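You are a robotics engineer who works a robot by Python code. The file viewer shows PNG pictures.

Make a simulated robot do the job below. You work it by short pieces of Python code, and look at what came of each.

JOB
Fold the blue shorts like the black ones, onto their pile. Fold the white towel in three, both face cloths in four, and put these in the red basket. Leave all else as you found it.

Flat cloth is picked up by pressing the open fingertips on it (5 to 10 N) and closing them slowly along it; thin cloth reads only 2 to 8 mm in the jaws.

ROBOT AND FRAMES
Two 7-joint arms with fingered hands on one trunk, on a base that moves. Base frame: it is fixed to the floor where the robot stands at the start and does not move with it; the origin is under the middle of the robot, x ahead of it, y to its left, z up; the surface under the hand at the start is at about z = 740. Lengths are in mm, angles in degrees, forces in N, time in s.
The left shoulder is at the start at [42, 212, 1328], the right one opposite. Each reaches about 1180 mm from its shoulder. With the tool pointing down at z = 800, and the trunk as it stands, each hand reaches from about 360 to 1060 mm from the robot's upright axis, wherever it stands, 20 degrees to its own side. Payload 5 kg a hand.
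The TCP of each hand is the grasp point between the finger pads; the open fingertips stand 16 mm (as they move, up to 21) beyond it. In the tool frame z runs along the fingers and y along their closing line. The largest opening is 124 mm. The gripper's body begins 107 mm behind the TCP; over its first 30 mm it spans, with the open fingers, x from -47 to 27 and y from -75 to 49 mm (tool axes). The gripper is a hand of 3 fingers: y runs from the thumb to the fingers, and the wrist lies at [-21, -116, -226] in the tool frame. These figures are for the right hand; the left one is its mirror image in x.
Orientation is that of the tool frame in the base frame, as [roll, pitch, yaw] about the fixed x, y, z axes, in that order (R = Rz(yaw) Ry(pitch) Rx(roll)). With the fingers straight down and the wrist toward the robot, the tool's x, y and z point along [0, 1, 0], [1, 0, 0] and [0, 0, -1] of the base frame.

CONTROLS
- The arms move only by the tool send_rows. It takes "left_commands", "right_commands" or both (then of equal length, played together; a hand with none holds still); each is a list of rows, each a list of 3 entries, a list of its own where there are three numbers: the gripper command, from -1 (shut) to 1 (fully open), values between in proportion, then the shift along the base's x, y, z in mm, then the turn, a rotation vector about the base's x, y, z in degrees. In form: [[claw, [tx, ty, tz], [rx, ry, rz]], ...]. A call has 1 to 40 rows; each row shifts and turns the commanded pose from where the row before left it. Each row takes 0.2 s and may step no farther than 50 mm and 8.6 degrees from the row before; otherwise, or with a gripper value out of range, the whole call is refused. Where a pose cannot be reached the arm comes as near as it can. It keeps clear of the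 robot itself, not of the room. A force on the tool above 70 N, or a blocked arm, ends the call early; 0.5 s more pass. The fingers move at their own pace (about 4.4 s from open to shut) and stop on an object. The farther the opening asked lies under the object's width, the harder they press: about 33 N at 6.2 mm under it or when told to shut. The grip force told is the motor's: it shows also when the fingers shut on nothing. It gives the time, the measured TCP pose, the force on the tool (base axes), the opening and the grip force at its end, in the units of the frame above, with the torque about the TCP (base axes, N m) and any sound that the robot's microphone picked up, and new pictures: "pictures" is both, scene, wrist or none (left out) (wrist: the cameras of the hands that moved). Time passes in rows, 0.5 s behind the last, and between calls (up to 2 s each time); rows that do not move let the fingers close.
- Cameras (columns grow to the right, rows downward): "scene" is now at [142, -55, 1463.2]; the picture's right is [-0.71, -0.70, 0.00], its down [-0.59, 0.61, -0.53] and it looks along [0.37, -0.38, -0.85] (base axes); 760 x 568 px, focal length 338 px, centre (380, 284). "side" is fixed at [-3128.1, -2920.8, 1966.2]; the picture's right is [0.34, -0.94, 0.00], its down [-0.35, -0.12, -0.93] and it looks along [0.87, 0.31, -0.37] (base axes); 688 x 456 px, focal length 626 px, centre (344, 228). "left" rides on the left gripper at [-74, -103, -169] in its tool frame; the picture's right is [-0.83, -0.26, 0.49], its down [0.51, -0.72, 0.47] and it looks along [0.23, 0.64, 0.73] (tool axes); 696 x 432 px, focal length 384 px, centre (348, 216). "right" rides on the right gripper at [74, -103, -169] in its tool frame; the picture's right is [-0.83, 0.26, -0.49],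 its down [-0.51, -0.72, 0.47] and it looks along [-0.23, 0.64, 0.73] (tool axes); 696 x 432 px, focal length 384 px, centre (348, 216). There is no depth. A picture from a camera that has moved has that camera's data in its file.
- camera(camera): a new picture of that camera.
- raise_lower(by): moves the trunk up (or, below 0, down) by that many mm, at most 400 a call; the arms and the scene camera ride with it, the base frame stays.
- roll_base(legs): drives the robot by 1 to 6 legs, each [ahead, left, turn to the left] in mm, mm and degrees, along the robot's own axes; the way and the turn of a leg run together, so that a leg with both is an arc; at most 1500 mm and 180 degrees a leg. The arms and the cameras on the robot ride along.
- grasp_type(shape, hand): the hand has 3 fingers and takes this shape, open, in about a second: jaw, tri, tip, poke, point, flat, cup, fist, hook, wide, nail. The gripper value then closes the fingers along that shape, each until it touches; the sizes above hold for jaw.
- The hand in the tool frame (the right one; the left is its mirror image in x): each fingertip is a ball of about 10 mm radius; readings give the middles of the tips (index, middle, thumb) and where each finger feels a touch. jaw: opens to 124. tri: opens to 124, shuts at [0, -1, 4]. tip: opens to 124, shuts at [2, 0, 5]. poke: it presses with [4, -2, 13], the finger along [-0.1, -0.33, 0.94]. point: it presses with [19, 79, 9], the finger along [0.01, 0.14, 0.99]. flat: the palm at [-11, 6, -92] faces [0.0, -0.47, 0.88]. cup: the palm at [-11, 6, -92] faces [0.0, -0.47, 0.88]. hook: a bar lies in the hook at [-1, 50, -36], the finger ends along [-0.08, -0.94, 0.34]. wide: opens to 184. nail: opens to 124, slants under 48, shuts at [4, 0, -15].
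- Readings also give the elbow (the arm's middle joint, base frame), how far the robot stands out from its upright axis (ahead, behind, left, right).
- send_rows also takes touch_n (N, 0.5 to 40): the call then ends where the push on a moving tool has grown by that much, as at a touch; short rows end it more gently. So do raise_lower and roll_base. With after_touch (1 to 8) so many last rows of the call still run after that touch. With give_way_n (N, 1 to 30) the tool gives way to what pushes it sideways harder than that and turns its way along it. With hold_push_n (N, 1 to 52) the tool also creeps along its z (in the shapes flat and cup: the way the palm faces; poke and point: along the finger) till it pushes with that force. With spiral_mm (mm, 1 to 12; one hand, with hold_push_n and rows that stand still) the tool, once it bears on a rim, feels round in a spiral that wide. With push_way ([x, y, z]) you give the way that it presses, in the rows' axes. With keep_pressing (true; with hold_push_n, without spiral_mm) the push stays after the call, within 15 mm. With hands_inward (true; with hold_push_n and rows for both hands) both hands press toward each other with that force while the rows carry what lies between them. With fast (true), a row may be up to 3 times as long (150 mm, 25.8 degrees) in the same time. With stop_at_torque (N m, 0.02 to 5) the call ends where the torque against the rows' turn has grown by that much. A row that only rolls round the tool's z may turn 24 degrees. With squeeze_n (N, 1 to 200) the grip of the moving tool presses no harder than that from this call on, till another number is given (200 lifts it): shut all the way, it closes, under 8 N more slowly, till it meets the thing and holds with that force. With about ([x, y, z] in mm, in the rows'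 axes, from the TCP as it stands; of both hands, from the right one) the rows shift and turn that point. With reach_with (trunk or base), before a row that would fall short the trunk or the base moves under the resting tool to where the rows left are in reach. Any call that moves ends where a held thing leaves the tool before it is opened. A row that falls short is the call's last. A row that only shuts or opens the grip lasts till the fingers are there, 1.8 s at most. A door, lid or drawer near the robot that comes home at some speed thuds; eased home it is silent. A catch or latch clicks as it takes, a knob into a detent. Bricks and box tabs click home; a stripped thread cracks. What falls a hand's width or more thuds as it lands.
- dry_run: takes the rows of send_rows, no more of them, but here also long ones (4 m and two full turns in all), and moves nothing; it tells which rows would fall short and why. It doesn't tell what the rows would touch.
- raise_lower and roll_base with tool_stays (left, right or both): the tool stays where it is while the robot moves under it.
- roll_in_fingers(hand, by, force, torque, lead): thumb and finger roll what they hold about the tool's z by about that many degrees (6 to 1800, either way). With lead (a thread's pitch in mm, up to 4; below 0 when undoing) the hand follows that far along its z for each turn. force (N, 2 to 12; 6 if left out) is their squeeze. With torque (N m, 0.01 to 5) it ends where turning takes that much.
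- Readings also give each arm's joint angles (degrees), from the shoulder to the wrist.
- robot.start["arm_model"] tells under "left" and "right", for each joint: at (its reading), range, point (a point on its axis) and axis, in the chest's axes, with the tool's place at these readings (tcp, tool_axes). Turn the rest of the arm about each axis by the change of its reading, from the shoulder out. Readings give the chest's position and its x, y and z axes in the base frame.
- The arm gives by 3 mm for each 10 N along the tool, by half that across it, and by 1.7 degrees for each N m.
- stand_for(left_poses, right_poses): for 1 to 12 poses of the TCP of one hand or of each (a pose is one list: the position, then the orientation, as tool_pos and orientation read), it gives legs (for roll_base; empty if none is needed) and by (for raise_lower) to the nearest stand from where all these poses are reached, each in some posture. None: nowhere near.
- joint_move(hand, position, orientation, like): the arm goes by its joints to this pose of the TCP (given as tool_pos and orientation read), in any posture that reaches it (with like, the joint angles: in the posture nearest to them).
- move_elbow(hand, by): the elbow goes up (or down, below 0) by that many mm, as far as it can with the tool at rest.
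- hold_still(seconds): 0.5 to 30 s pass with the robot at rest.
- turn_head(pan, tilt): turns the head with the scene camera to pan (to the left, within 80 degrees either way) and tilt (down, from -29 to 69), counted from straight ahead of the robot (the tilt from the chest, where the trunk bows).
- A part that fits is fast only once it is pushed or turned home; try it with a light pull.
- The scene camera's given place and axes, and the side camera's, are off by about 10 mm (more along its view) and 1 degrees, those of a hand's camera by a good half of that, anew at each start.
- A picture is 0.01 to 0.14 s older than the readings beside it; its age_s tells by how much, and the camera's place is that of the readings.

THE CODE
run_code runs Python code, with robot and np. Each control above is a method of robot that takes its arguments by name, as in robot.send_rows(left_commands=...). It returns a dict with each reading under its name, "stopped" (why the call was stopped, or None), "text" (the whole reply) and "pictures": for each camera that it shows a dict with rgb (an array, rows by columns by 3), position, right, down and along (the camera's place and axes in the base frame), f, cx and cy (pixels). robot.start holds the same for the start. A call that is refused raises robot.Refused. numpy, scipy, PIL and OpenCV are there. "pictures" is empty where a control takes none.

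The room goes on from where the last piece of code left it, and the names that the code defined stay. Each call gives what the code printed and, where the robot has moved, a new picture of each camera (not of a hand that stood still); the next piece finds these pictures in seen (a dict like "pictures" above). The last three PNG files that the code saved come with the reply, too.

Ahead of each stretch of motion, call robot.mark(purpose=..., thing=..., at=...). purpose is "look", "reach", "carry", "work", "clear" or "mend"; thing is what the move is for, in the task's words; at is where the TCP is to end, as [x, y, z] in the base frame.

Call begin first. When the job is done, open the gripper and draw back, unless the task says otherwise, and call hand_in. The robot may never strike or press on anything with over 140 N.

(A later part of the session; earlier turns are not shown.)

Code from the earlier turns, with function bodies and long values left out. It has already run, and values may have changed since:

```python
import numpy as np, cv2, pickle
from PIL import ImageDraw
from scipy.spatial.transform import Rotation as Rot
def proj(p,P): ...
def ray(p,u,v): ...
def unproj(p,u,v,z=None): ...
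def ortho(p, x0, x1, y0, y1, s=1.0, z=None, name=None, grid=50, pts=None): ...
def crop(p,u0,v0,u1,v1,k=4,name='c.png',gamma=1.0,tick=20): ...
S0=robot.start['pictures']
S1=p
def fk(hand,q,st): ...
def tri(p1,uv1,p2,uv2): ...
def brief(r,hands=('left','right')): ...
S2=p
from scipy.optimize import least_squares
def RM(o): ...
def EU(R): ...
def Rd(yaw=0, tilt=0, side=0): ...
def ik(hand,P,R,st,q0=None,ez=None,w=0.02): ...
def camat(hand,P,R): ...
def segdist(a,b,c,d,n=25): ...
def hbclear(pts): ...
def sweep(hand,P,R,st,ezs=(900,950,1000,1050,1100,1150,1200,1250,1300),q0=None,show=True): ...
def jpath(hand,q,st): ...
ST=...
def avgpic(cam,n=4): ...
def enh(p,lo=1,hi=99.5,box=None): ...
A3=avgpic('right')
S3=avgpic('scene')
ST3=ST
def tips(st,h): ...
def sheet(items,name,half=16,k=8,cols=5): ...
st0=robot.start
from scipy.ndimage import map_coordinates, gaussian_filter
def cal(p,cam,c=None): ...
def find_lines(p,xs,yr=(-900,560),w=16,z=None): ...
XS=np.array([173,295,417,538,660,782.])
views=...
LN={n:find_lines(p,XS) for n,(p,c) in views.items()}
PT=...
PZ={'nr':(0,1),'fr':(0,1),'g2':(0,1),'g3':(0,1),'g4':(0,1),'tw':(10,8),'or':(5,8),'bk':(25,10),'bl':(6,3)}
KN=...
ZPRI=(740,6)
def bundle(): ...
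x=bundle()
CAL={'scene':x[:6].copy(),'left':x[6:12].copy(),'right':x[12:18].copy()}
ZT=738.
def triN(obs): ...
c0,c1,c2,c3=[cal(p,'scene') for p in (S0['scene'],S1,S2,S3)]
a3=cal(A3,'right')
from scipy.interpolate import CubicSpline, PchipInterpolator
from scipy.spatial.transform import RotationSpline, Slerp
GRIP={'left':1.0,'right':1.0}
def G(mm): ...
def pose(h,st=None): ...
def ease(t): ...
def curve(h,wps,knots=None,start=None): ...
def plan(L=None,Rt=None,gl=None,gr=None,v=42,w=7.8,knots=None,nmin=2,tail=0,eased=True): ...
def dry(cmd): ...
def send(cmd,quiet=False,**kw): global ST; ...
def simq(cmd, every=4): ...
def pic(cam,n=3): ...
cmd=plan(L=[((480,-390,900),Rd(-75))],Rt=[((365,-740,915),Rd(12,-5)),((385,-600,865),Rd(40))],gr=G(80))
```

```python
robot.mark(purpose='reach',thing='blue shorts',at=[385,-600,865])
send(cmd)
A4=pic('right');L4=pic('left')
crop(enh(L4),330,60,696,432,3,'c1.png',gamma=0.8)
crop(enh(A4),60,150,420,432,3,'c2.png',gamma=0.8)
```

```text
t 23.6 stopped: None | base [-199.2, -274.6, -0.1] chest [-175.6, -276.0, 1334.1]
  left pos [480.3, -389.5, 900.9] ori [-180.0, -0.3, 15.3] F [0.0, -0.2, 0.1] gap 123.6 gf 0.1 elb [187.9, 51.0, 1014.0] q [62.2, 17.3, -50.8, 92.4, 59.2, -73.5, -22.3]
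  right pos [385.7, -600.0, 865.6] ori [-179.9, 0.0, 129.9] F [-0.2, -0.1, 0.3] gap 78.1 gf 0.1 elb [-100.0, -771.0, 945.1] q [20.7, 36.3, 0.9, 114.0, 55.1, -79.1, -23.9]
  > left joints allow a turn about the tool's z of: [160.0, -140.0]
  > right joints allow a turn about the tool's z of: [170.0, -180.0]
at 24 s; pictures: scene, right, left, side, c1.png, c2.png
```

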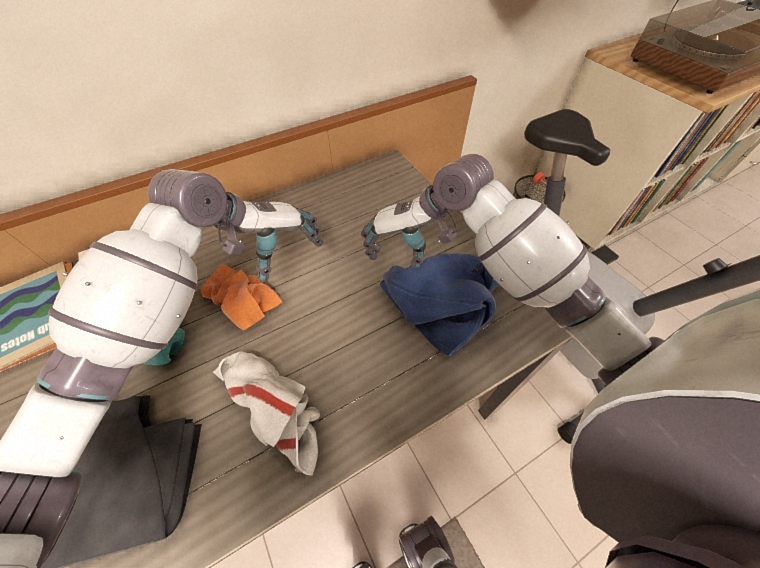

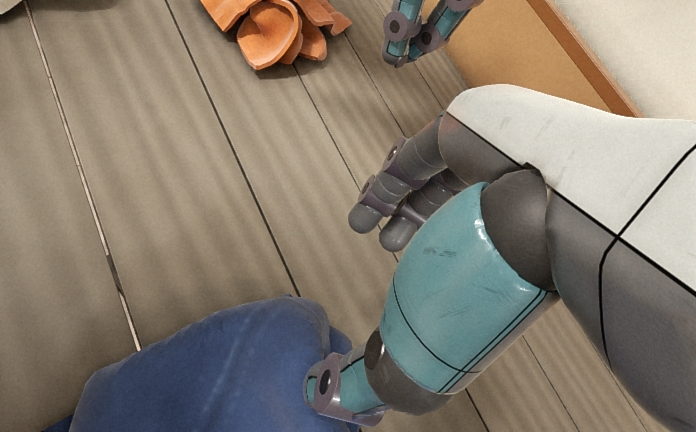

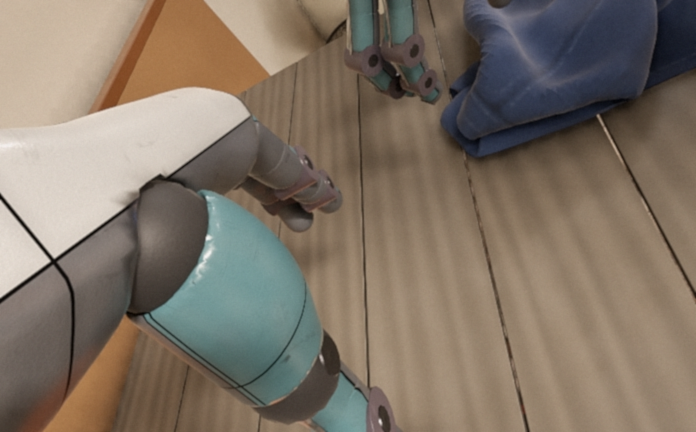

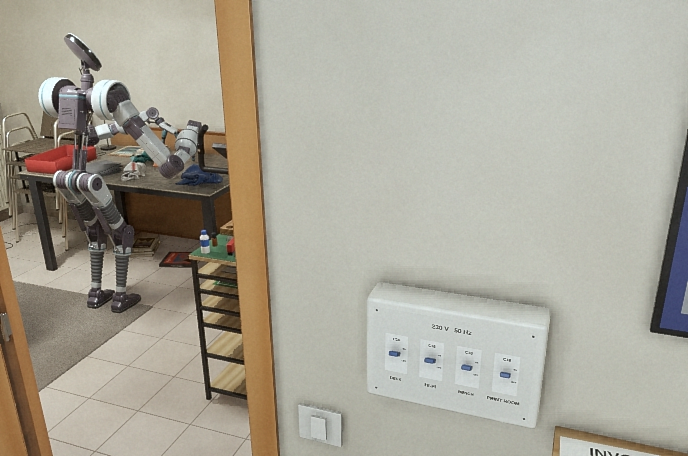

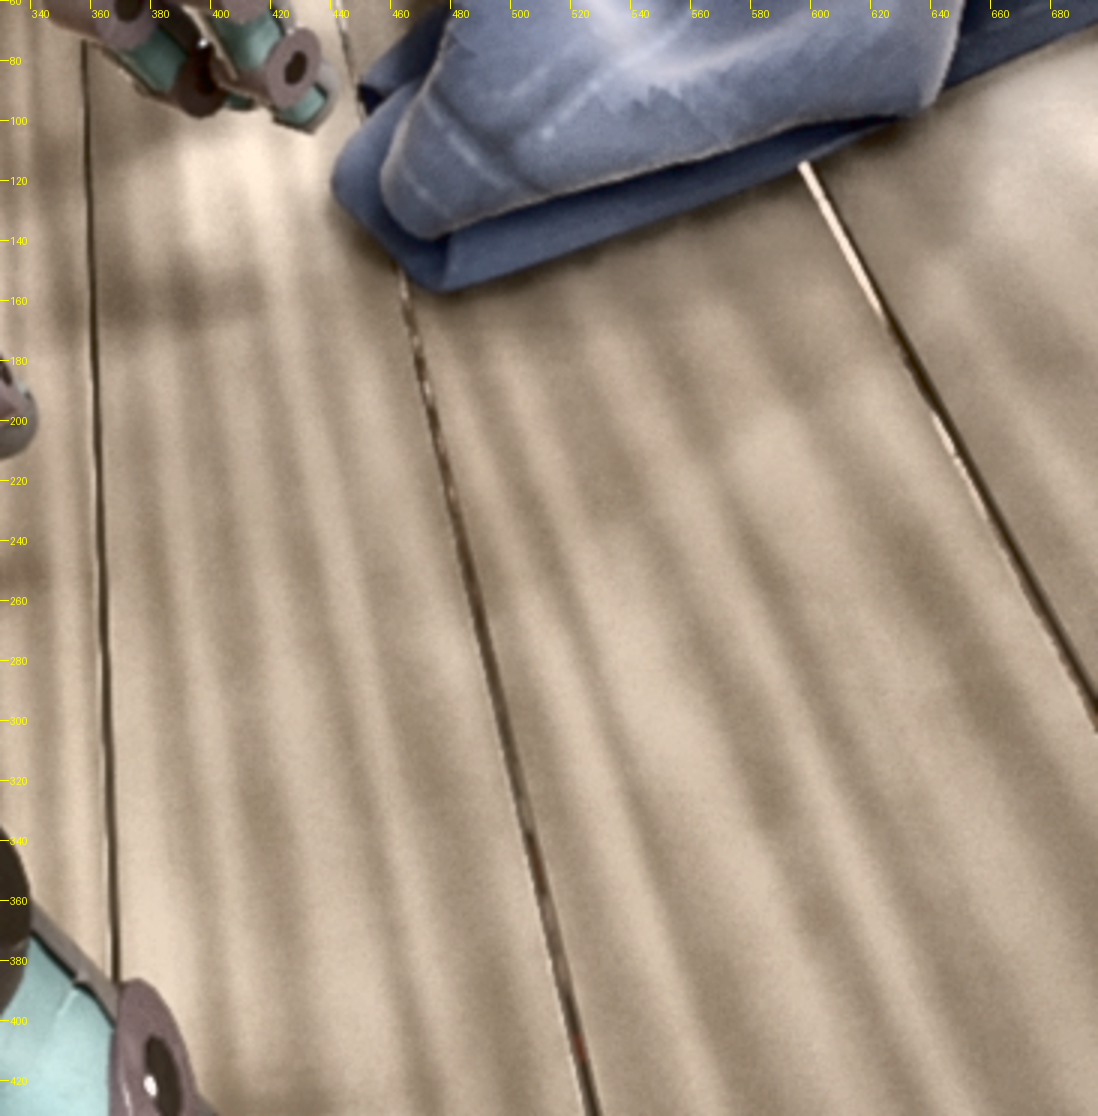

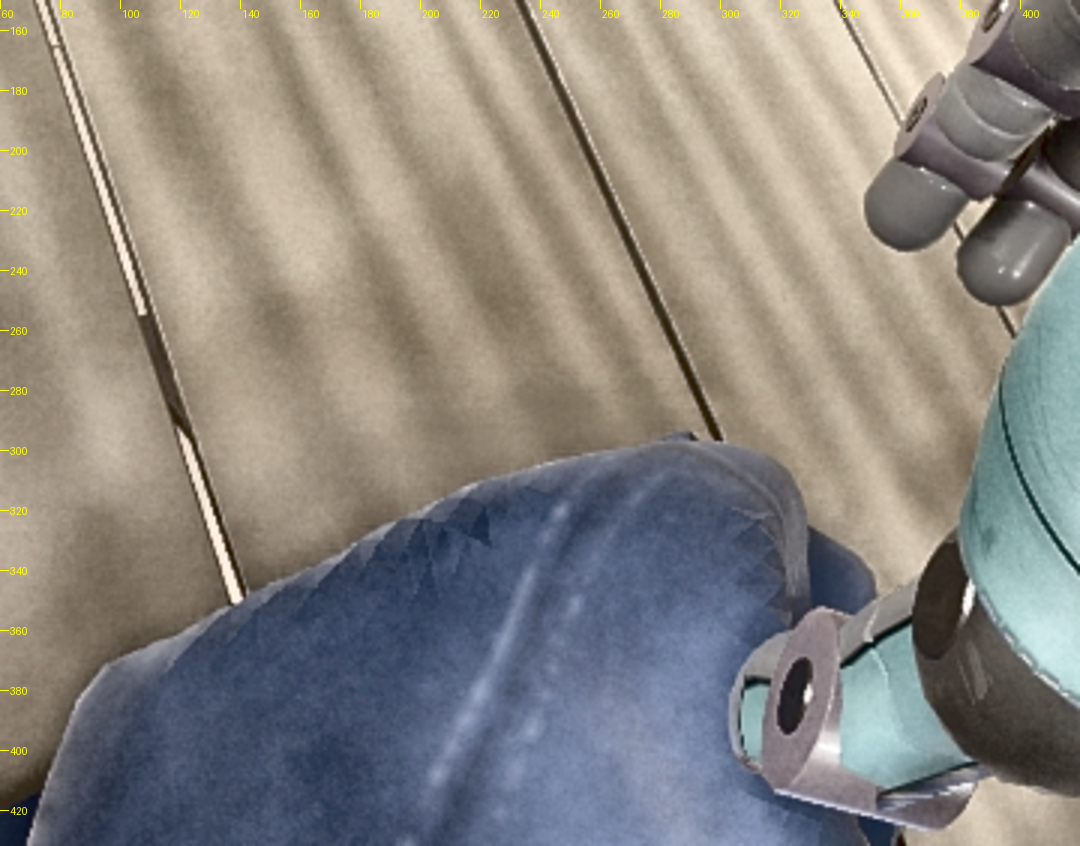

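```python
print('corner',triN([(c0,(492,282)),(c2,(374,345)),(L4,(640,93)),(A4,(93,373))]))
print('hem corner',triN([(c0,(445,251)),(L4,(477,157)),(A4,(290,294))]))
print('stitch end',triN([(L4,(512,105)),(A4,(248,318))]))
print('stitch2 end',triN([(L4,(492,86)),(A4,(279,310))]))
for uv in [(472,139),(458,120),(492,113),(476,98)]:
    print(uv,[unproj(L4,*uv,z).round().tolist() for z in (755,770,785)])
for uv in [(300,297),(322,305),(285,300),(250,305)]:
    print(uv,[unproj(A4,*uv,z).round().tolist() for z in (755,770,785)])
```

```text
corner (array([ 266.2, -571.4,  757.6]), [[0.0, -0.3], [-1.1, -0.6], [-2.0, 1.3], [-7.9, 5.5]])
hem corner (array([ 407.4, -570.5,  753.4]), [[1.1, 0.8], [-3.0, 0.6], [0.5, -1.4]])
stitch end (array([ 357.2, -581.8,  788.8]), [[4.8, 0.4], [6.5, -0.5]])
stitch2 end (array([ 367.8, -588.1,  813.1]), [[5.3, 0.6], [7.4, -0.7]])
(472, 139) [[404.0, -594.0, 755.0], [403.0, -580.0, 770.0], [402.0, -566.0, 785.0]]
(458, 120) [[412.0, -627.0, 755.0], [411.0, -612.0, 770.0], [409.0, -597.0, 785.0]]
(492, 113) [[378.0, -618.0, 755.0], [378.0, -603.0, 770.0], [378.0, -588.0, 785.0]]
(476, 98) [[388.0, -648.0, 755.0], [388.0, -632.0, 770.0], [388.0, -615.0, 785.0]]
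(300, 297) [[413.0, -577.0, 755.0], [404.0, -579.0, 770.0], [396.0, -581.0, 785.0]]
(322, 305) [[428.0, -590.0, 755.0], [419.0, -591.0, 770.0], [409.0, -593.0, 785.0]]
(285, 300) [[399.0, -574.0, 755.0], [392.0, -577.0, 770.0], [384.0, -579.0, 785.0]]
(250, 305) [[372.0, -568.0, 755.0], [366.0, -570.0, 770.0], [359.0, -573.0, 785.0]]
at 24 s; pictures: none, as the robot has not moved
```

```python
def still(n,gl=None,gr=None):
    c={}
    if gl is not None:c['left_commands']=[[gl,[0,0,0],[0,0,0]]]*n
    if gr is not None:c['right_commands']=[[gr,[0,0,0],[0,0,0]]]*n
    return c
def cat(*cs):
    out={};keys=set(k for c in cs for k in c);g={k:GRIP[k.split('_')[0]] for k in keys}
    for c in cs:
        n=len(next(iter(c.values())))
        for k in keys:
            rows=c.get(k,[[g[k],[0,0,0],[0,0,0]]]*n);out.setdefault(k,[]).extend(rows);g[k]=rows[-1][0]
    return out
robot.mark(purpose='reach',thing='blue shorts',at=[385,-592,774])
send(cat(plan(Rt=[((385,-592,774),Rd(40))],v=28),still(2,gr=-1)))
print({k:ST[k] for k in ST if k.startswith('right')})
```

```text
t 29.0 stopped: None | base [-199.2, -274.6, -0.1] chest [-175.6, -276.1, 1333.7]
  right pos [383.6, -591.7, 774.5] ori [-180.0, 0.2, 130.2] F [-0.7, -0.2, 1.6] gap 0.0 gf 32.5 elb [-123.0, -746.0, 924.9] q [17.2, 32.8, -1.7, 107.7, 51.8, -71.1, -30.1]
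  > right joints allow a turn about the tool's z of: [180.0, -180.0]
{'right_tool_pos': [383.6, -591.7, 774.5], 'right_orientation': [-180.0, 0.2, 130.2], 'right_force': [-0.7, -0.2, 1.6], 'right_mean force': [-0.71, -0.17, 1.54], 'right_moment': [-0.06, -0.02, -0.04], 'right_finger_gap': 0.0, 'right_grasp_force': 32.5, 'right_shape': 'jaw', 'right_fingertips': [[9.0, 2.3, 5.2], [-16.9, 1.0, 3.2], [-0.3, -15.7, 4.5]], 'right_joint angles': [17.2, 32.8, -1.7, 107.7, 51.8, -71.1, -30.1], 'right_elbow': [-123.0, -746.0, 924.9], "right joints allow a turn about the tool's z of": [180.0, -180.0]}
at 29 s; pictures: scene, right, side
```

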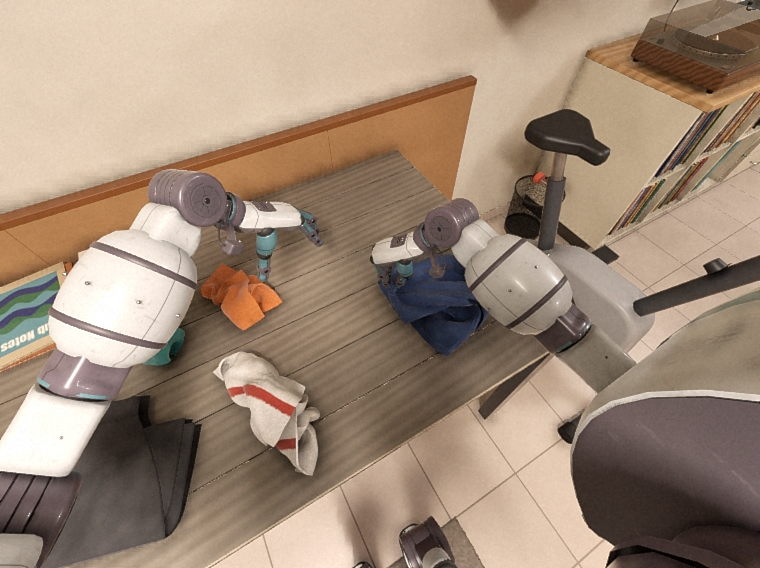

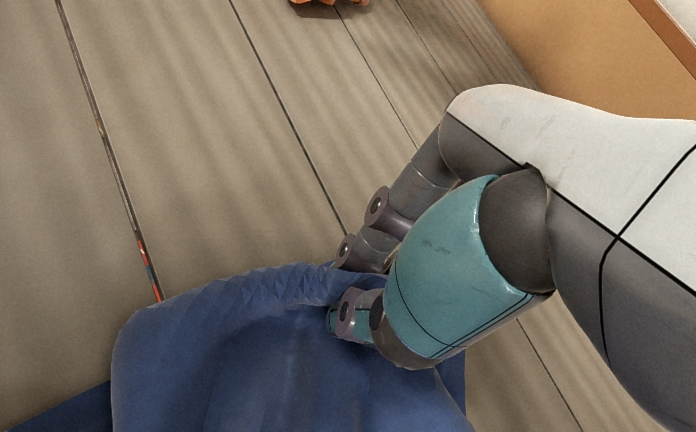

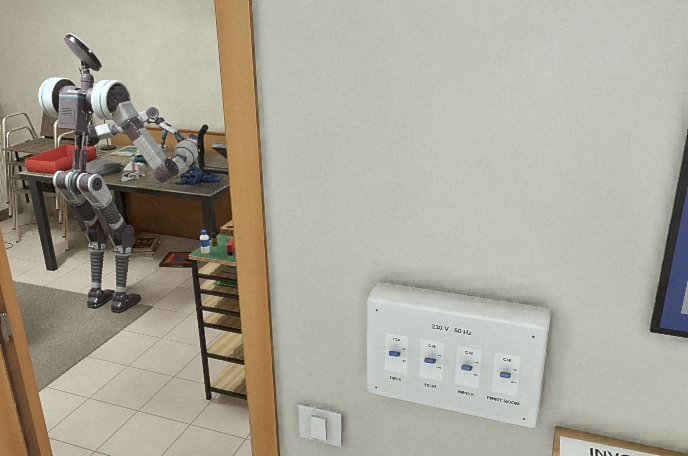

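```python
robot.mark(purpose='work',thing='blue shorts',at=[480,-640,1220])
cmd=plan(Rt=[((395,-605,900),Rd(35,5)),((480,-640,1220),Rd(15,35))],v=36,tail=2)
simq(cmd,6);send(cmd)
S5=pic('scene');L5=pic('left')
crop(enh(S5),300,60,560,380,4,'c1.png',gamma=0.8)
```

```text
right 5 [ 395. -605.  901.] [ 20.  35.   5. 117.  55. -77. -20.] 0.0 elb [-105. -767.  941.] 313
   right 11 [ 438. -627. 1099.] [ 28.  35.  15. 126.  54. -77.  -7.] 0.0 elb [ -52. -767.  952.] 333
   right 17 [ 480. -640. 1220.] [ 39.  34.  15. 126.  49. -76.   0.] 0.0 elb [  19. -761.  975.] 374
   right 19 [ 480. -640. 1220.] [ 39.  34.  15. 126.  49. -76.   0.] 0.0 elb [  19. -761.  975.] 374
t 33.8 stopped: None | base [-199.2, -274.6, -0.1] chest [-175.2, -276.2, 1333.7]
  right pos [480.8, -640.6, 1219.9] ori [145.1, 0.0, 104.9] F [-0.1, 0.0, -2.4] gap 0.0 gf 32.6 elb [19.0, -763.0, 976.0] q [39.1, 34.0, 15.2, 125.6, 48.6, -76.2, 0.8]
  > right joints allow a turn about the tool's z of: [130.0, -200.0]
at 35 s; pictures: scene, right, side, c1.png
```

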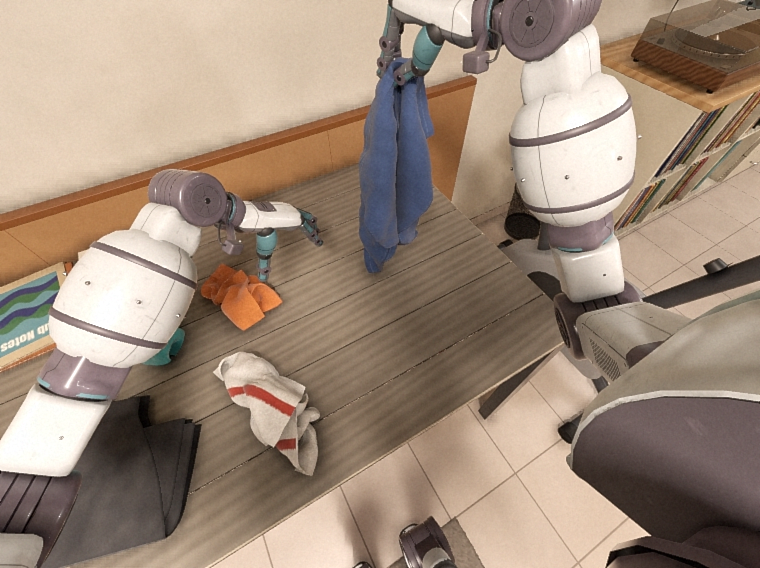

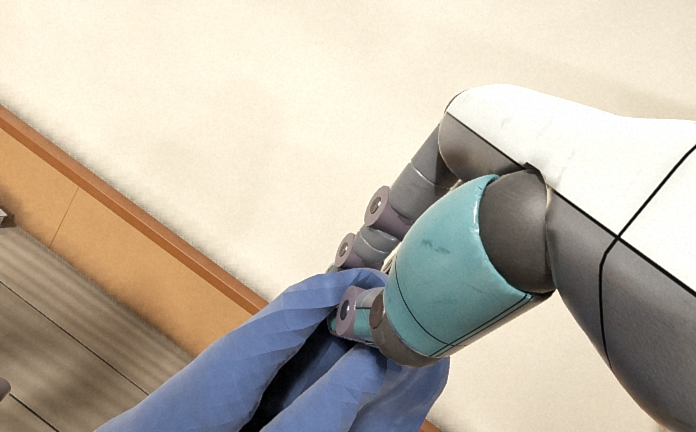

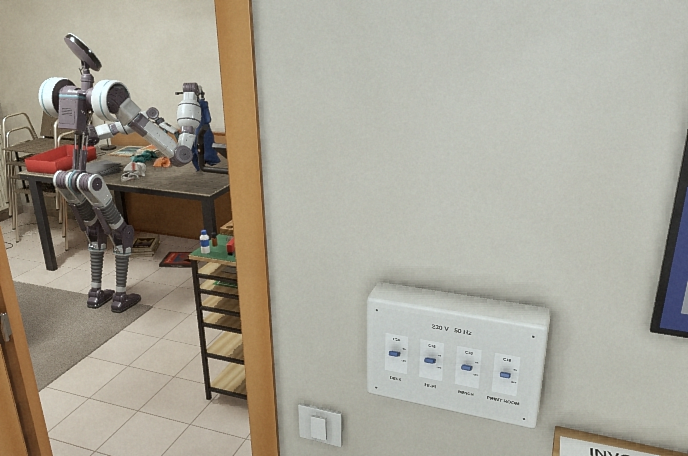

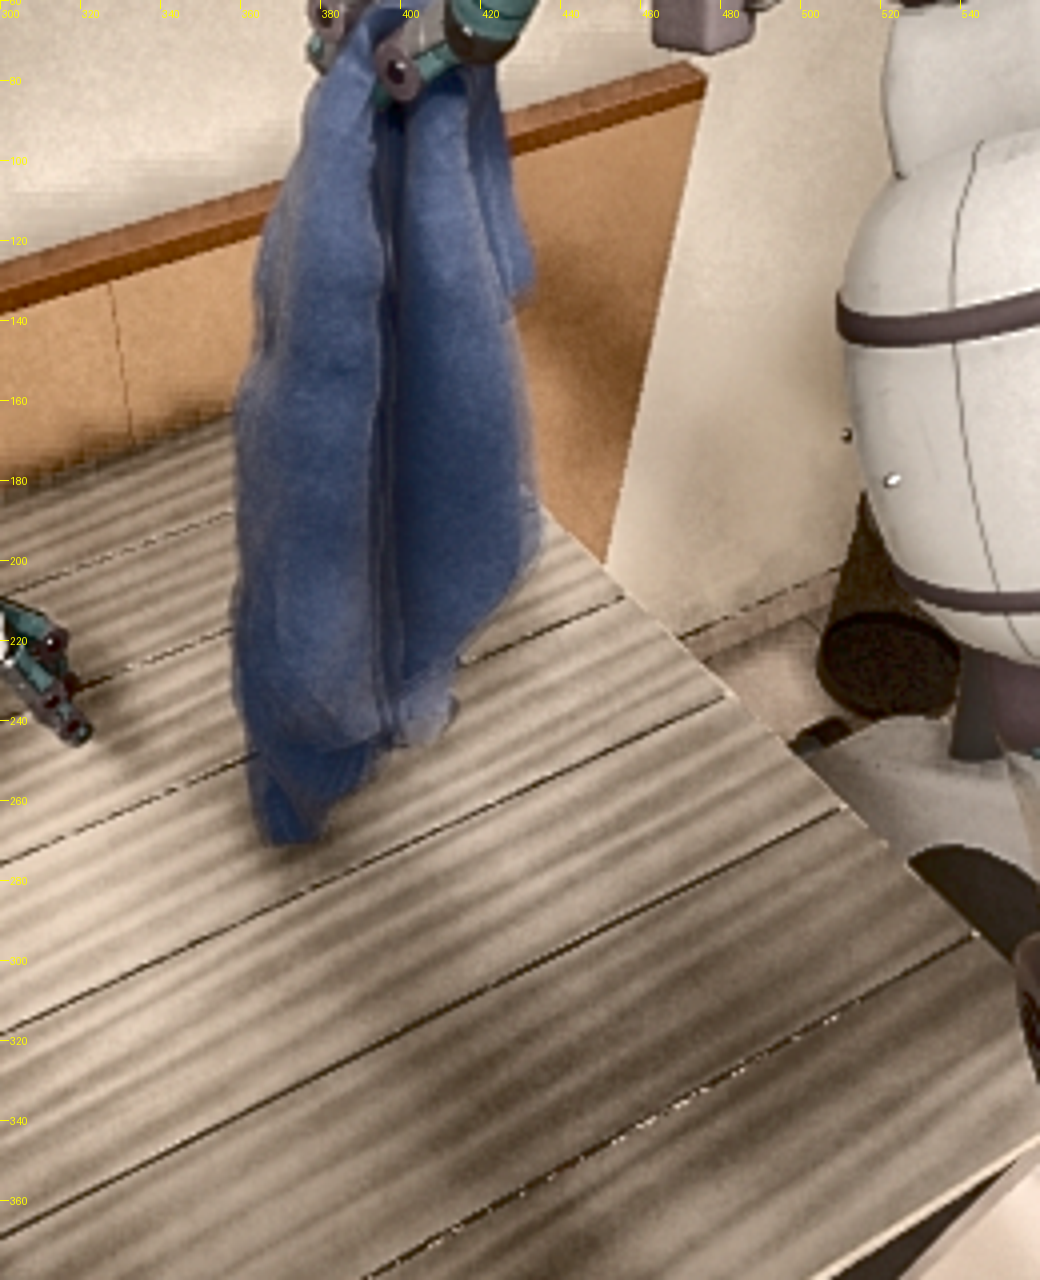

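```python
robot.mark(purpose='reach',thing='blue shorts',at=[490,-400,1050])
cmd=plan(L=[((490,-400,1050),Rd(-10,0,-70))],Rt=[((510,-640,1225),Rd(85,35))],gl=G(70),tail=3)
simq(cmd,20)
if dry(cmd):
    send(cmd)
    S5=pic('scene');L5=pic('left')
    crop(enh(S5),270,20,500,300,4,'c1.png',gamma=0.8)
    crop(enh(L5),250,0,696,432,2,'c2.png',gamma=0.8)
```

```text
left 18 [ 490. -400. 1050.] [ 40.  10. -22. 105.  60. -57.  44.] 0.0 elb [ 59.   8. 905.] 999
   right 18 [ 510. -640. 1225.] [  66.   34.    5.   76.  105. -109.  -54.] 0.0 elb [ 162. -759. 1093.] 457
19 rows: every row is in reach
t 39.8 stopped: None | base [-199.2, -274.6, -0.1] chest [-175.1, -276.4, 1333.6]
  left pos [490.2, -400.4, 1050.8] ori [-179.4, 70.3, 80.7] F [0.1, 0.9, 0.2] gap 69.6 gf 0.0 elb [64.9, 27.9, 912.0] q [41.5, 12.9, -24.1, 104.8, 60.7, -54.5, 45.7]
  right pos [509.7, -640.0, 1224.7] ori [144.6, -0.2, 174.7] F [-0.5, 0.1, -2.3] gap 0.0 gf 33.0 elb [140.1, -794.9, 1109.0] q [65.6, 40.0, -3.2, 76.6, 112.2, -102.1, -56.0]
  > left joints allow a turn about the tool's z of: [190.0, -140.0]
  > right joints allow a turn about the tool's z of: [260.0, -90.0]
at 41 s; pictures: scene, right, left, side, c1.png, c2.png
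```

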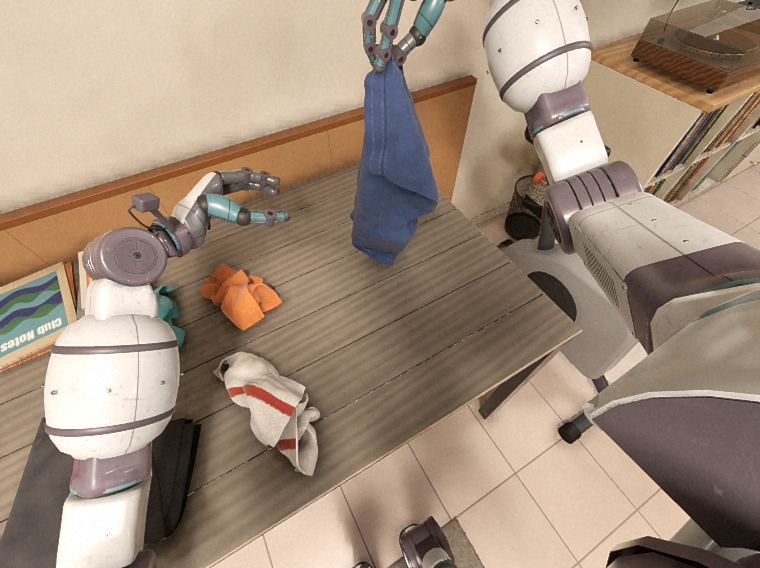

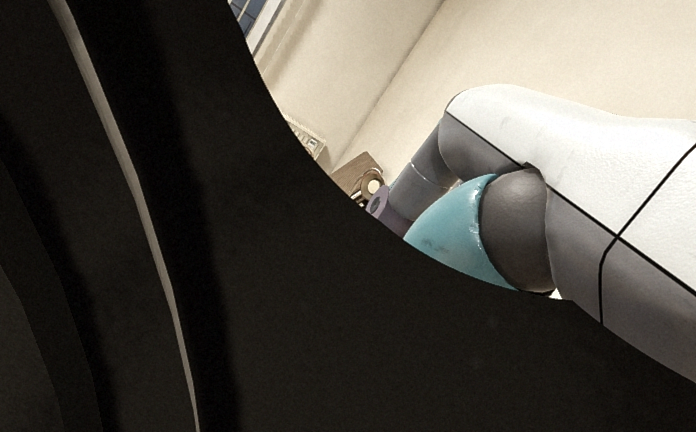

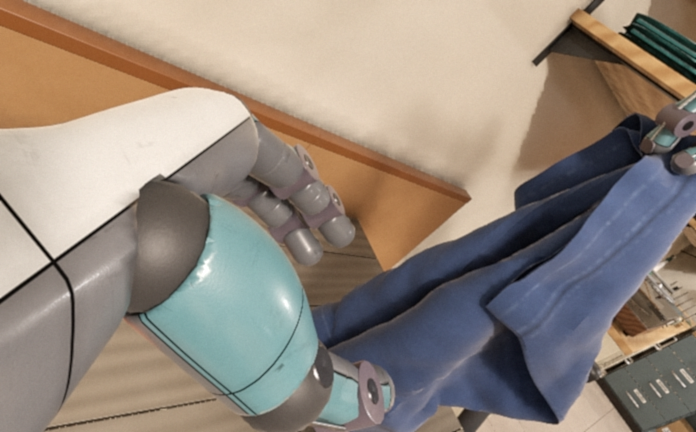

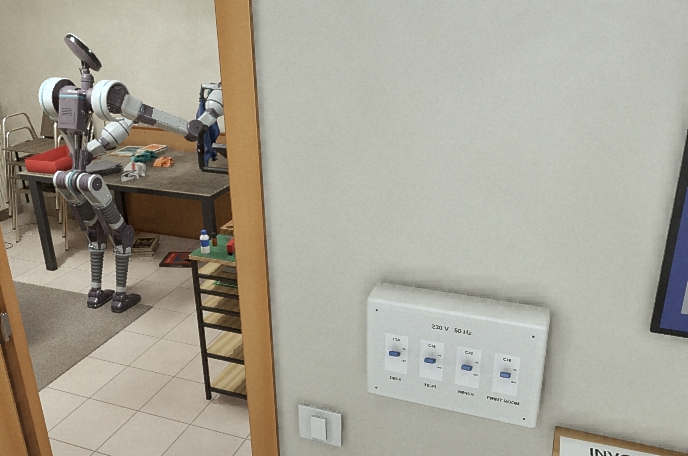

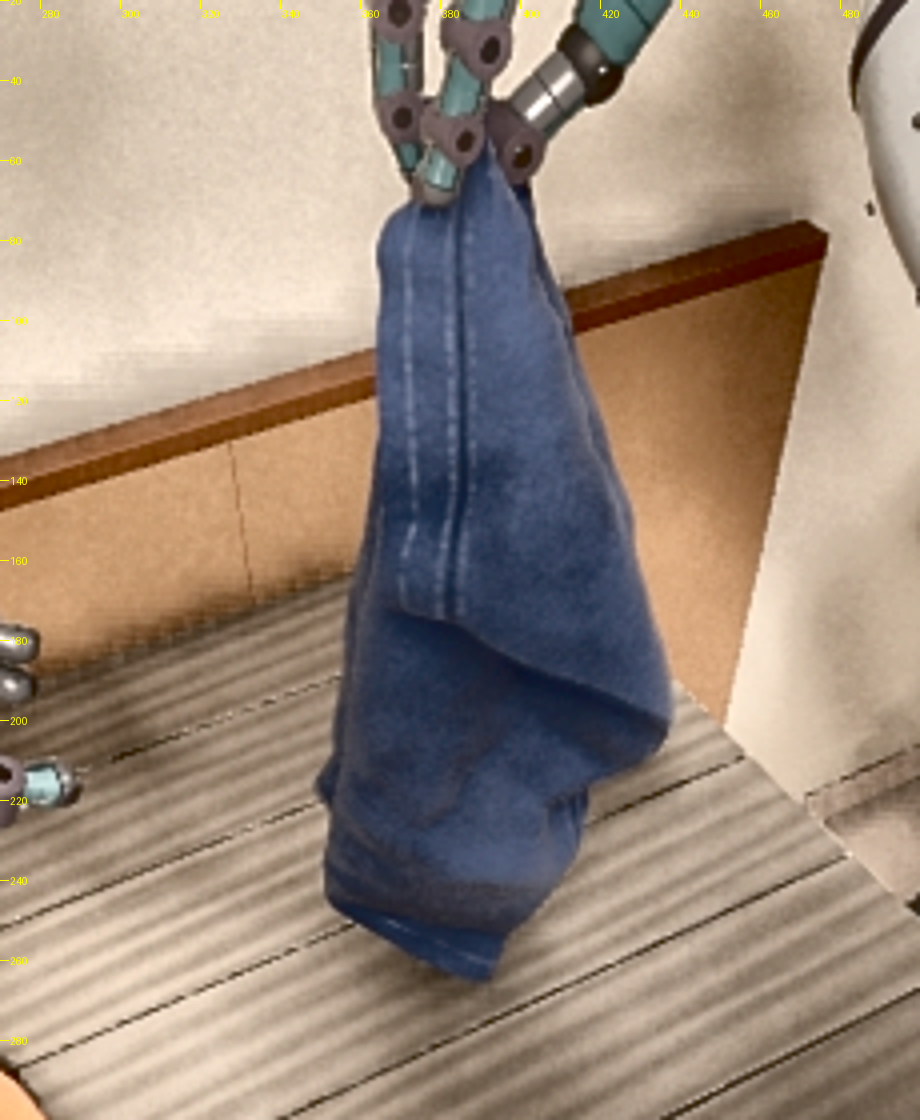

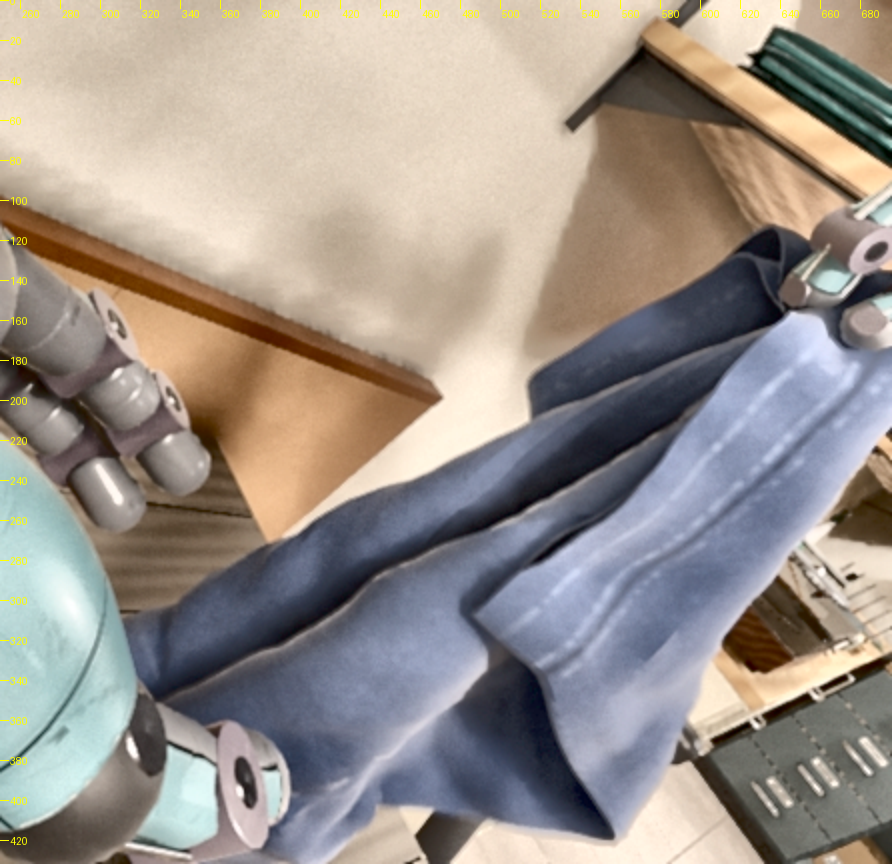

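```python
print('corner',triN([(S5,(369.5,172)),(L5,(487,306))]))
print('band end',triN([(S5,(384,175.5)),(L5,(521,338))]))
print('hip',triN([(S5,(437,202)),(L5,(557,419))]))
def epi(p1,uv1,p2,pts2):
    # match uv1 to the nearest point on polyline pts2
    best=None;pts2=np.array(pts2,float)
    for a,b in zip(pts2[:-1],pts2[1:]):
        for s in np.linspace(0,1,40):
            uv=a+(b-a)*s;Q,e=tri(p1,uv1,p2,uv)
            if best is None or e<best[1]:best=(Q,e,uv)
    return best[0].round(1),round(best[1],1),best[2].round()
edge=[(487,306),(520,280),(555,256),(585,220),(610,190),(645,155)]
for uv in [(368,160),(366,140),(364.5,110),(364.5,85)]: print('edge',uv,epi(S5,uv,L5,edge))
seam=[(521,338),(545,318),(575,285),(610,256),(650,222),(690,187)]
for uv in [(384,160),(384.5,140),(384.5,110),(384.5,85)]: print('seam',uv,epi(S5,uv,L5,seam))
d=ray(L5,514,190);print([(L5['position']+d*t).round().tolist() for t in (350,380,410,440)])
```

```text
corner (array([ 485.3, -596. , 1038.2]), [[-0.2, -1.2], [-1.0, 2.3]])
band end (array([ 451.1, -610.2, 1044.3]), [[-0.0, -0.5], [-0.4, 0.9]])
hip (array([ 379.7, -695.8,  994.8]), [[0.1, -1.9], [-1.5, 3.7]])
edge (368, 160) (array([ 487.8, -595.3, 1062.4]), np.float64(0.2), array([506., 291.]))
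edge (366, 140) (array([ 488.8, -593.4, 1105.3]), np.float64(0.1), array([546., 262.]))
edge (364.5, 110) (array([ 502.2, -600.3, 1153.9]), np.float64(0.2), array([590., 214.]))
edge (364.5, 85) (array([ 513.3, -608.4, 1189.9]), np.float64(0.4), array([624., 176.]))
seam (384, 160) (array([ 456.5, -613.4, 1074.4]), np.float64(0.4), array([547., 315.]))
seam (384.5, 140) (array([ 466.9, -620.8, 1107.7]), np.float64(0.3), array([576., 284.]))
seam (384.5, 110) (array([ 474.7, -625.3, 1159.3]), np.float64(0.0), array([628., 240.]))
seam (384.5, 85) (array([ 481.2, -629.1, 1197.5]), np.float64(0.1), array([671., 204.]))
[[546.0, -570.0, 1126.0], [557.0, -597.0, 1122.0], [568.0, -625.0, 1117.0], [580.0, -652.0, 1113.0]]
at 41 s; pictures: none, as the robot has not moved
```

```python
Rg=Rd(-48,0,-72);Tg=np.array([470,-597,1062.])
pre=Tg-Rg[:,2]*65
robot.mark(purpose='reach',thing='blue shorts',at=Tg.tolist())
cmd=plan(L=[((515,-500,1075),Rd(-35,0,-72)),(pre,Rg)],gl=G(52),v=36)
simq(cmd,20);send(cmd)
S6=pic('scene');L6=pic('left')
def marks(p,Ps,name,box,k=3,gamma=0.8,e=True):
    I=crop(enh(p) if e else p,*box,k,name,gamma=gamma);d=ImageDraw.Draw(I)
    for i,Q in enumerate(Ps):
        uv=proj(p,Q)[0];x_=(uv[0]-box[0])*k;y_=(uv[1]-box[1])*k
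        d.ellipse([x_-4,y_-4,x_+4,y_+4],outline=(255,0,255),width=2);d.text((x_+6,y_-6),str(i),fill=(255,0,255))
    I.save(name)
def tipsat(h,P,R,gap):
    s=1 if h=='right' else -1
    return [P+R@np.array(v) for v in ([9*s,gap/2+10,4],[-16*s,gap/2+10,5],[0,-gap/2-10,3])]
T=tipsat('left',Tg,Rg,52)+[Tg]
marks(S6,T,'c1.png',(300,90,450,260),5);marks(L6,T,'c2.png',(250,100,650,432),2)
```

```text
left 6 [ 516. -556. 1082.] [ 66.  -4. -29.  62.  89. -76.  11.] 0.0 elb [ 220. -120. 1035.] 985
t 43.0 stopped: None | base [-199.3, -274.6, -0.1] chest [-175.2, -275.9, 1333.1]
  left pos [515.2, -555.0, 1081.8] ori [-179.0, 72.0, 42.9] F [0.1, 1.3, 0.0] gap 51.8 gf 0.1 elb [236.0, -85.9, 1050.1] q [69.0, 0.2, -38.8, 62.6, 98.9, -70.1, 10.9]
  > left joints allow a turn about the tool's z of: [50.0, -110.0]
at 43 s; pictures: scene, left, side, c1.png, c2.png
```

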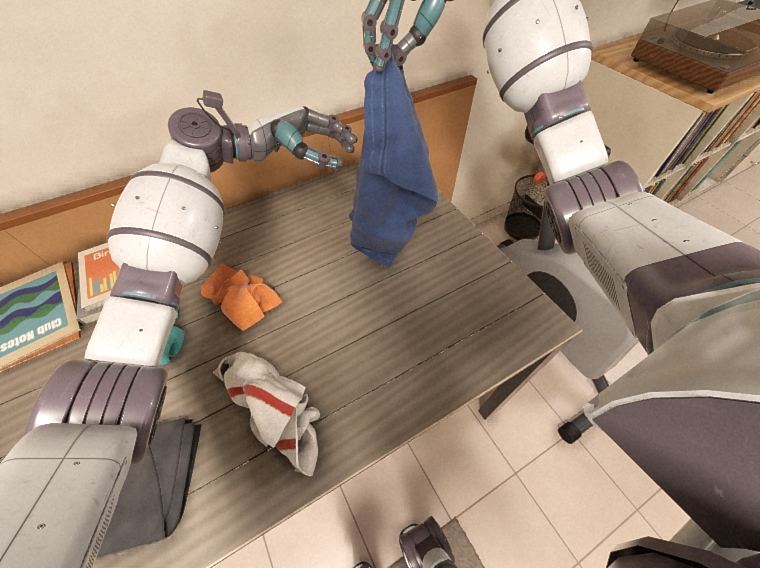

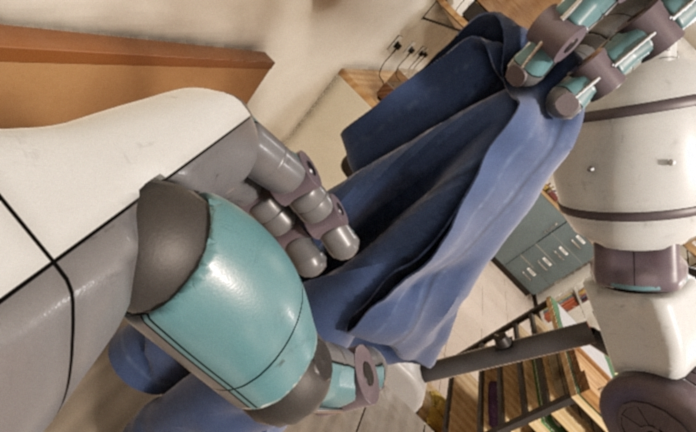

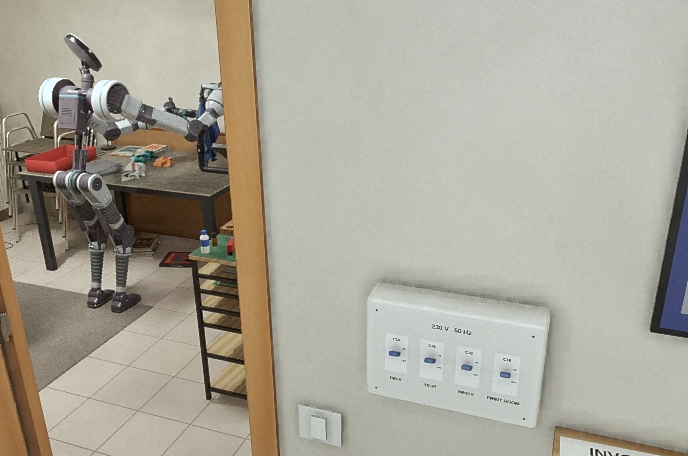

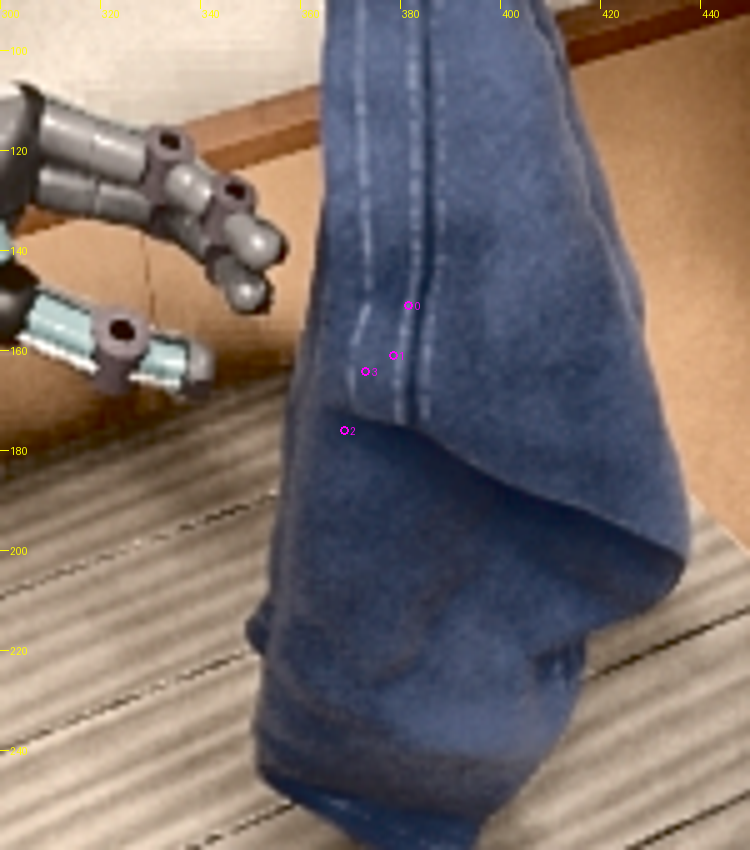

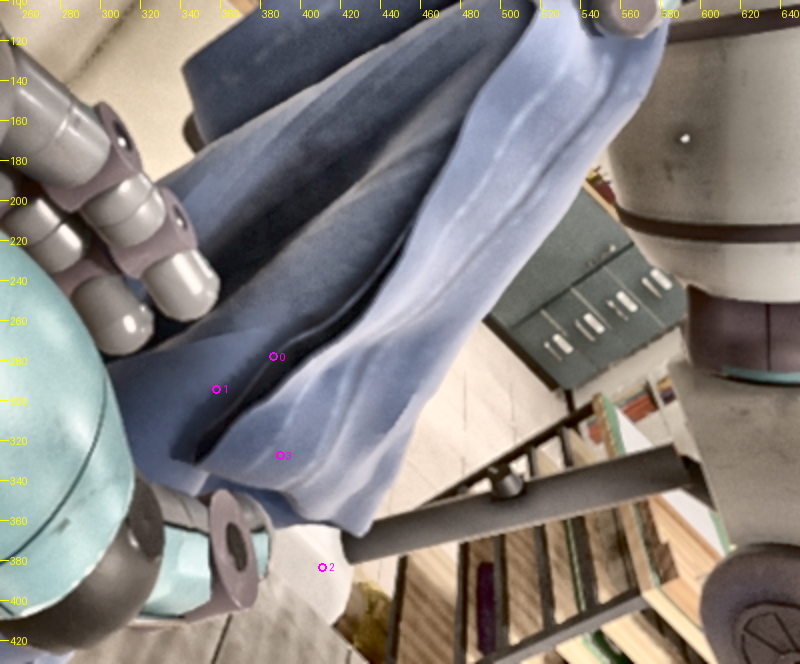

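```python
def tool(Q,T=None,R=None): return ((np.array(Q)-(Tg if T is None else T))@(Rg if R is None else R)).round(1)
Q=triN([(S6,(368,172)),(L5,(487,306)),(L6,(348,333))]);print(Q,tool(Q[0]))
Q=triN([(L5,(479,304)),(L6,(336,327))]);print(Q,tool(Q[0]))
ridge=[(300,285),(340,262),(400,215),(450,160),(500,110)]
for uv in [(440,285),(470,272),(510,258),(550,232)]:
    e=epi(L5,uv,L6,ridge);print('ridge',e,tool(e[0]))
edge6=[(348,333),(380,300),(410,277),(440,245),(470,190),(490,145)]
for uv in [(505,292),(530,274),(555,256)]:
    e=epi(L5,uv,L6,edge6);print('edge',e,tool(e[0]))
```

```text
(array([ 485.3, -592.7, 1039. ]), [[-0.1, -1.1], [-1.9, 2.0], [1.3, -0.2]]) [26.3  7.  -6.4]
(array([ 492.6, -595.4, 1033.8]), [[-1.5, -0.2], [2.0, -0.4]]) [32.3 13.9 -8.3]
ridge (array([ 532.5, -626.2, 1003.2]), np.float64(15.5), array([300., 285.])) [64.2 63.5 -7.4]
ridge (array([ 526.5, -615.3, 1037. ]), np.float64(0.0), array([316., 276.])) [ 33.   51.4 -20.6]
ridge (array([ 519. , -630. , 1073.3]), np.float64(0.4), array([362., 245.])) [ -6.3  57.3 -17.1]
ridge (array([ 517.3, -630.9, 1116.9]), np.float64(0.3), array([406., 208.])) [-48.4  56.8 -28.8]
edge (array([ 487.8, -596.1, 1061.5]), np.float64(0.2), array([370., 310.])) [  4.7  11.2 -13. ]
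edge (array([ 488.8, -596.8, 1088.3]), np.float64(0.2), array([398., 286.])) [-20.7  12.4 -21.5]
edge (array([ 490.2, -599.3, 1112.9]), np.float64(0.2), array([425., 261.])) [-44.2  15.2 -28.5]
at 43 s; pictures: none, as the robot has not moved
```

```python
Tg2=Tg+Rg@np.array([0,5,4.])
send(cat(plan(L=[(Tg2,Rg)],v=22),still(2,gl=-1)))
print(ST['left_fingertips'])
```

```text
t 47.6 stopped: None | base [-199.2, -274.6, -0.1] chest [-175.0, -276.3, 1333.2]
  left pos [470.7, -603.4, 1061.2] ori [179.7, 71.8, 41.9] F [0.8, 0.4, 1.7] gap 0.0 gf 33.3 elb [213.9, -101.9, 1023.0] q [64.9, -1.6, -41.2, 67.8, 95.1, -65.6, 13.5]
  > left joints allow a turn about the tool's z of: [60.0, -120.0]
[[-7.5, 4.6, 5.4], [13.9, 5.5, 4.0], [0.9, -11.5, 4.5]]
at 48 s; pictures: scene, left, side
```

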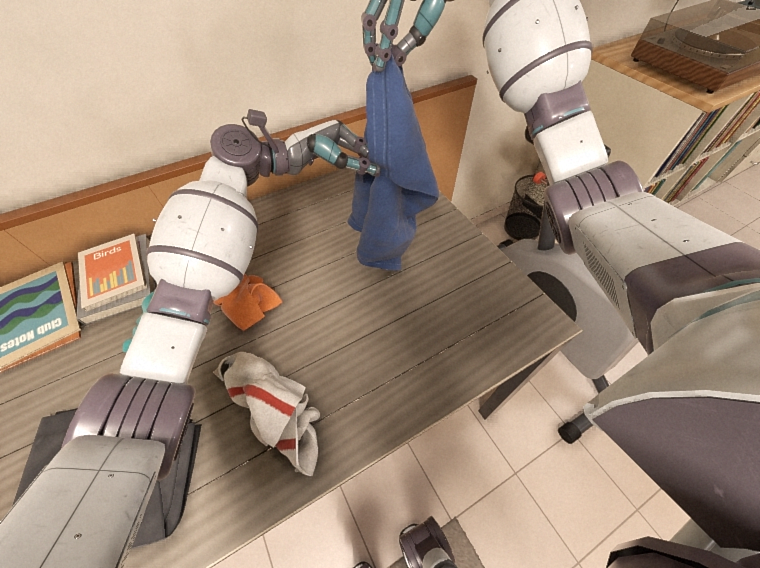

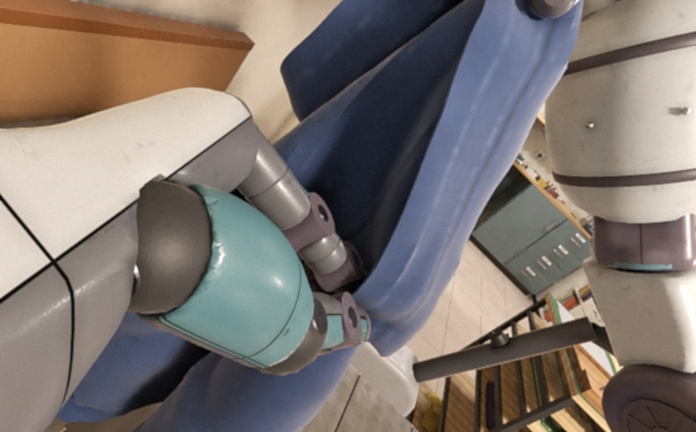

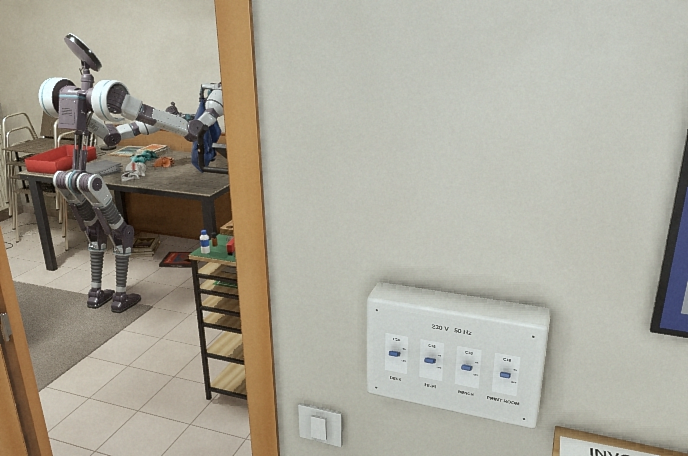

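```python
robot.mark(purpose='work',thing='blue shorts',at=[520,-550,1300])
Pr,Rr=pose('right')
cmd=plan(L=[((478,-545,1130),Rd(-35,8,-55)),((500,-530,1230),Rd(-20,25,-25)),((520,-550,1300),Rd(-10,40,0))],
         Rt=[(Pr+[0,-5,0],Rr),((520,-770,1170),Rd(50,20,25)),((490,-800,990),Rd(10,0,68))],knots=[0,0.28,0.62,1],gr=G(60),tail=3)
simq(cmd,6)
if dry(cmd):
    send(cmd)
    S7=pic('scene');A7=pic('right')
    crop(enh(S7),280,20,500,320,4,'c1.png',gamma=0.8)
```

```text
left 5 [ 473. -566. 1095.] [ 65.   5. -42.  82.  86. -61.  23.] 0.0 elb [ 213.  -46. 1021.] 998
   left 11 [ 488. -534. 1181.] [ 70.  11. -46. 102.  50. -62.  46.] 0.0 elb [ 237.   -2. 1059.] 960
   left 17 [ 508. -533. 1259.] [ 80.   6. -53. 109.  17. -80.  57.] 0.0 elb [ 279.  -42. 1124.] 859
   left 23 [ 519. -548. 1298.] [ 88.   0. -62. 105.  -0. -93.  60.] 0.0 elb [ 300.  -97. 1180.] 776
   left 28 [ 520. -550. 1300.] [ 88.  -0. -63. 104.  -1. -93.  60.] 0.0 elb [ 301. -101. 1184.] 770
   right 5 [ 510. -641. 1224.] [  66.   40.   -3.   76.  112. -102.  -56.] 0.0 elb [ 140. -795. 1108.] 422
   right 11 [ 515. -703. 1207.] [  66.   45.   -5.   72.  109. -101.  -46.] 0.0 elb [ 122. -824. 1127.] 392
   right 17 [ 515. -786. 1124.] [ 61.  49.  -5.  61. 107. -97. -27.] 0.0 elb [  86. -847. 1120.] 351
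   right 23 [ 492. -800. 1000.] [ 44.  47.   1.  59. 112. -86.  -9.] 0.0 elb [  21. -841. 1054.] 311
   right 28 [ 490. -800.  990.] [ 43.  47.   2.  59. 113. -85.  -8.] 0.0 elb [  16. -839. 1049.] 308
29 rows: every row is in reach
t 54.8 stopped: None | base [-199.2, -274.6, -0.1] chest [-175.1, -276.3, 1333.6]
  left pos [519.9, -550.4, 1299.4] ori [140.0, -0.2, 79.4] F [-0.3, 0.1, -2.7] gap 0.0 gf 32.9 elb [304.9, -92.0, 1196.9] q [89.8, 0.7, -64.4, 104.5, 0.7, -92.8, 61.7]
  right pos [490.4, -800.6, 990.2] ori [179.2, -67.8, 101.0] F [-0.4, 0.1, 0.2] gap 59.9 gf 0.1 elb [16.9, -839.1, 1050.8] q [43.5, 47.1, 1.2, 58.9, 112.9, -85.7, -8.4]
  > left joints allow a turn about the tool's z of: [250.0, -50.0]
  > right joints allow a turn about the tool's z of: [120.0, -50.0]
at 56 s; pictures: scene, right, left, side, c1.png
```

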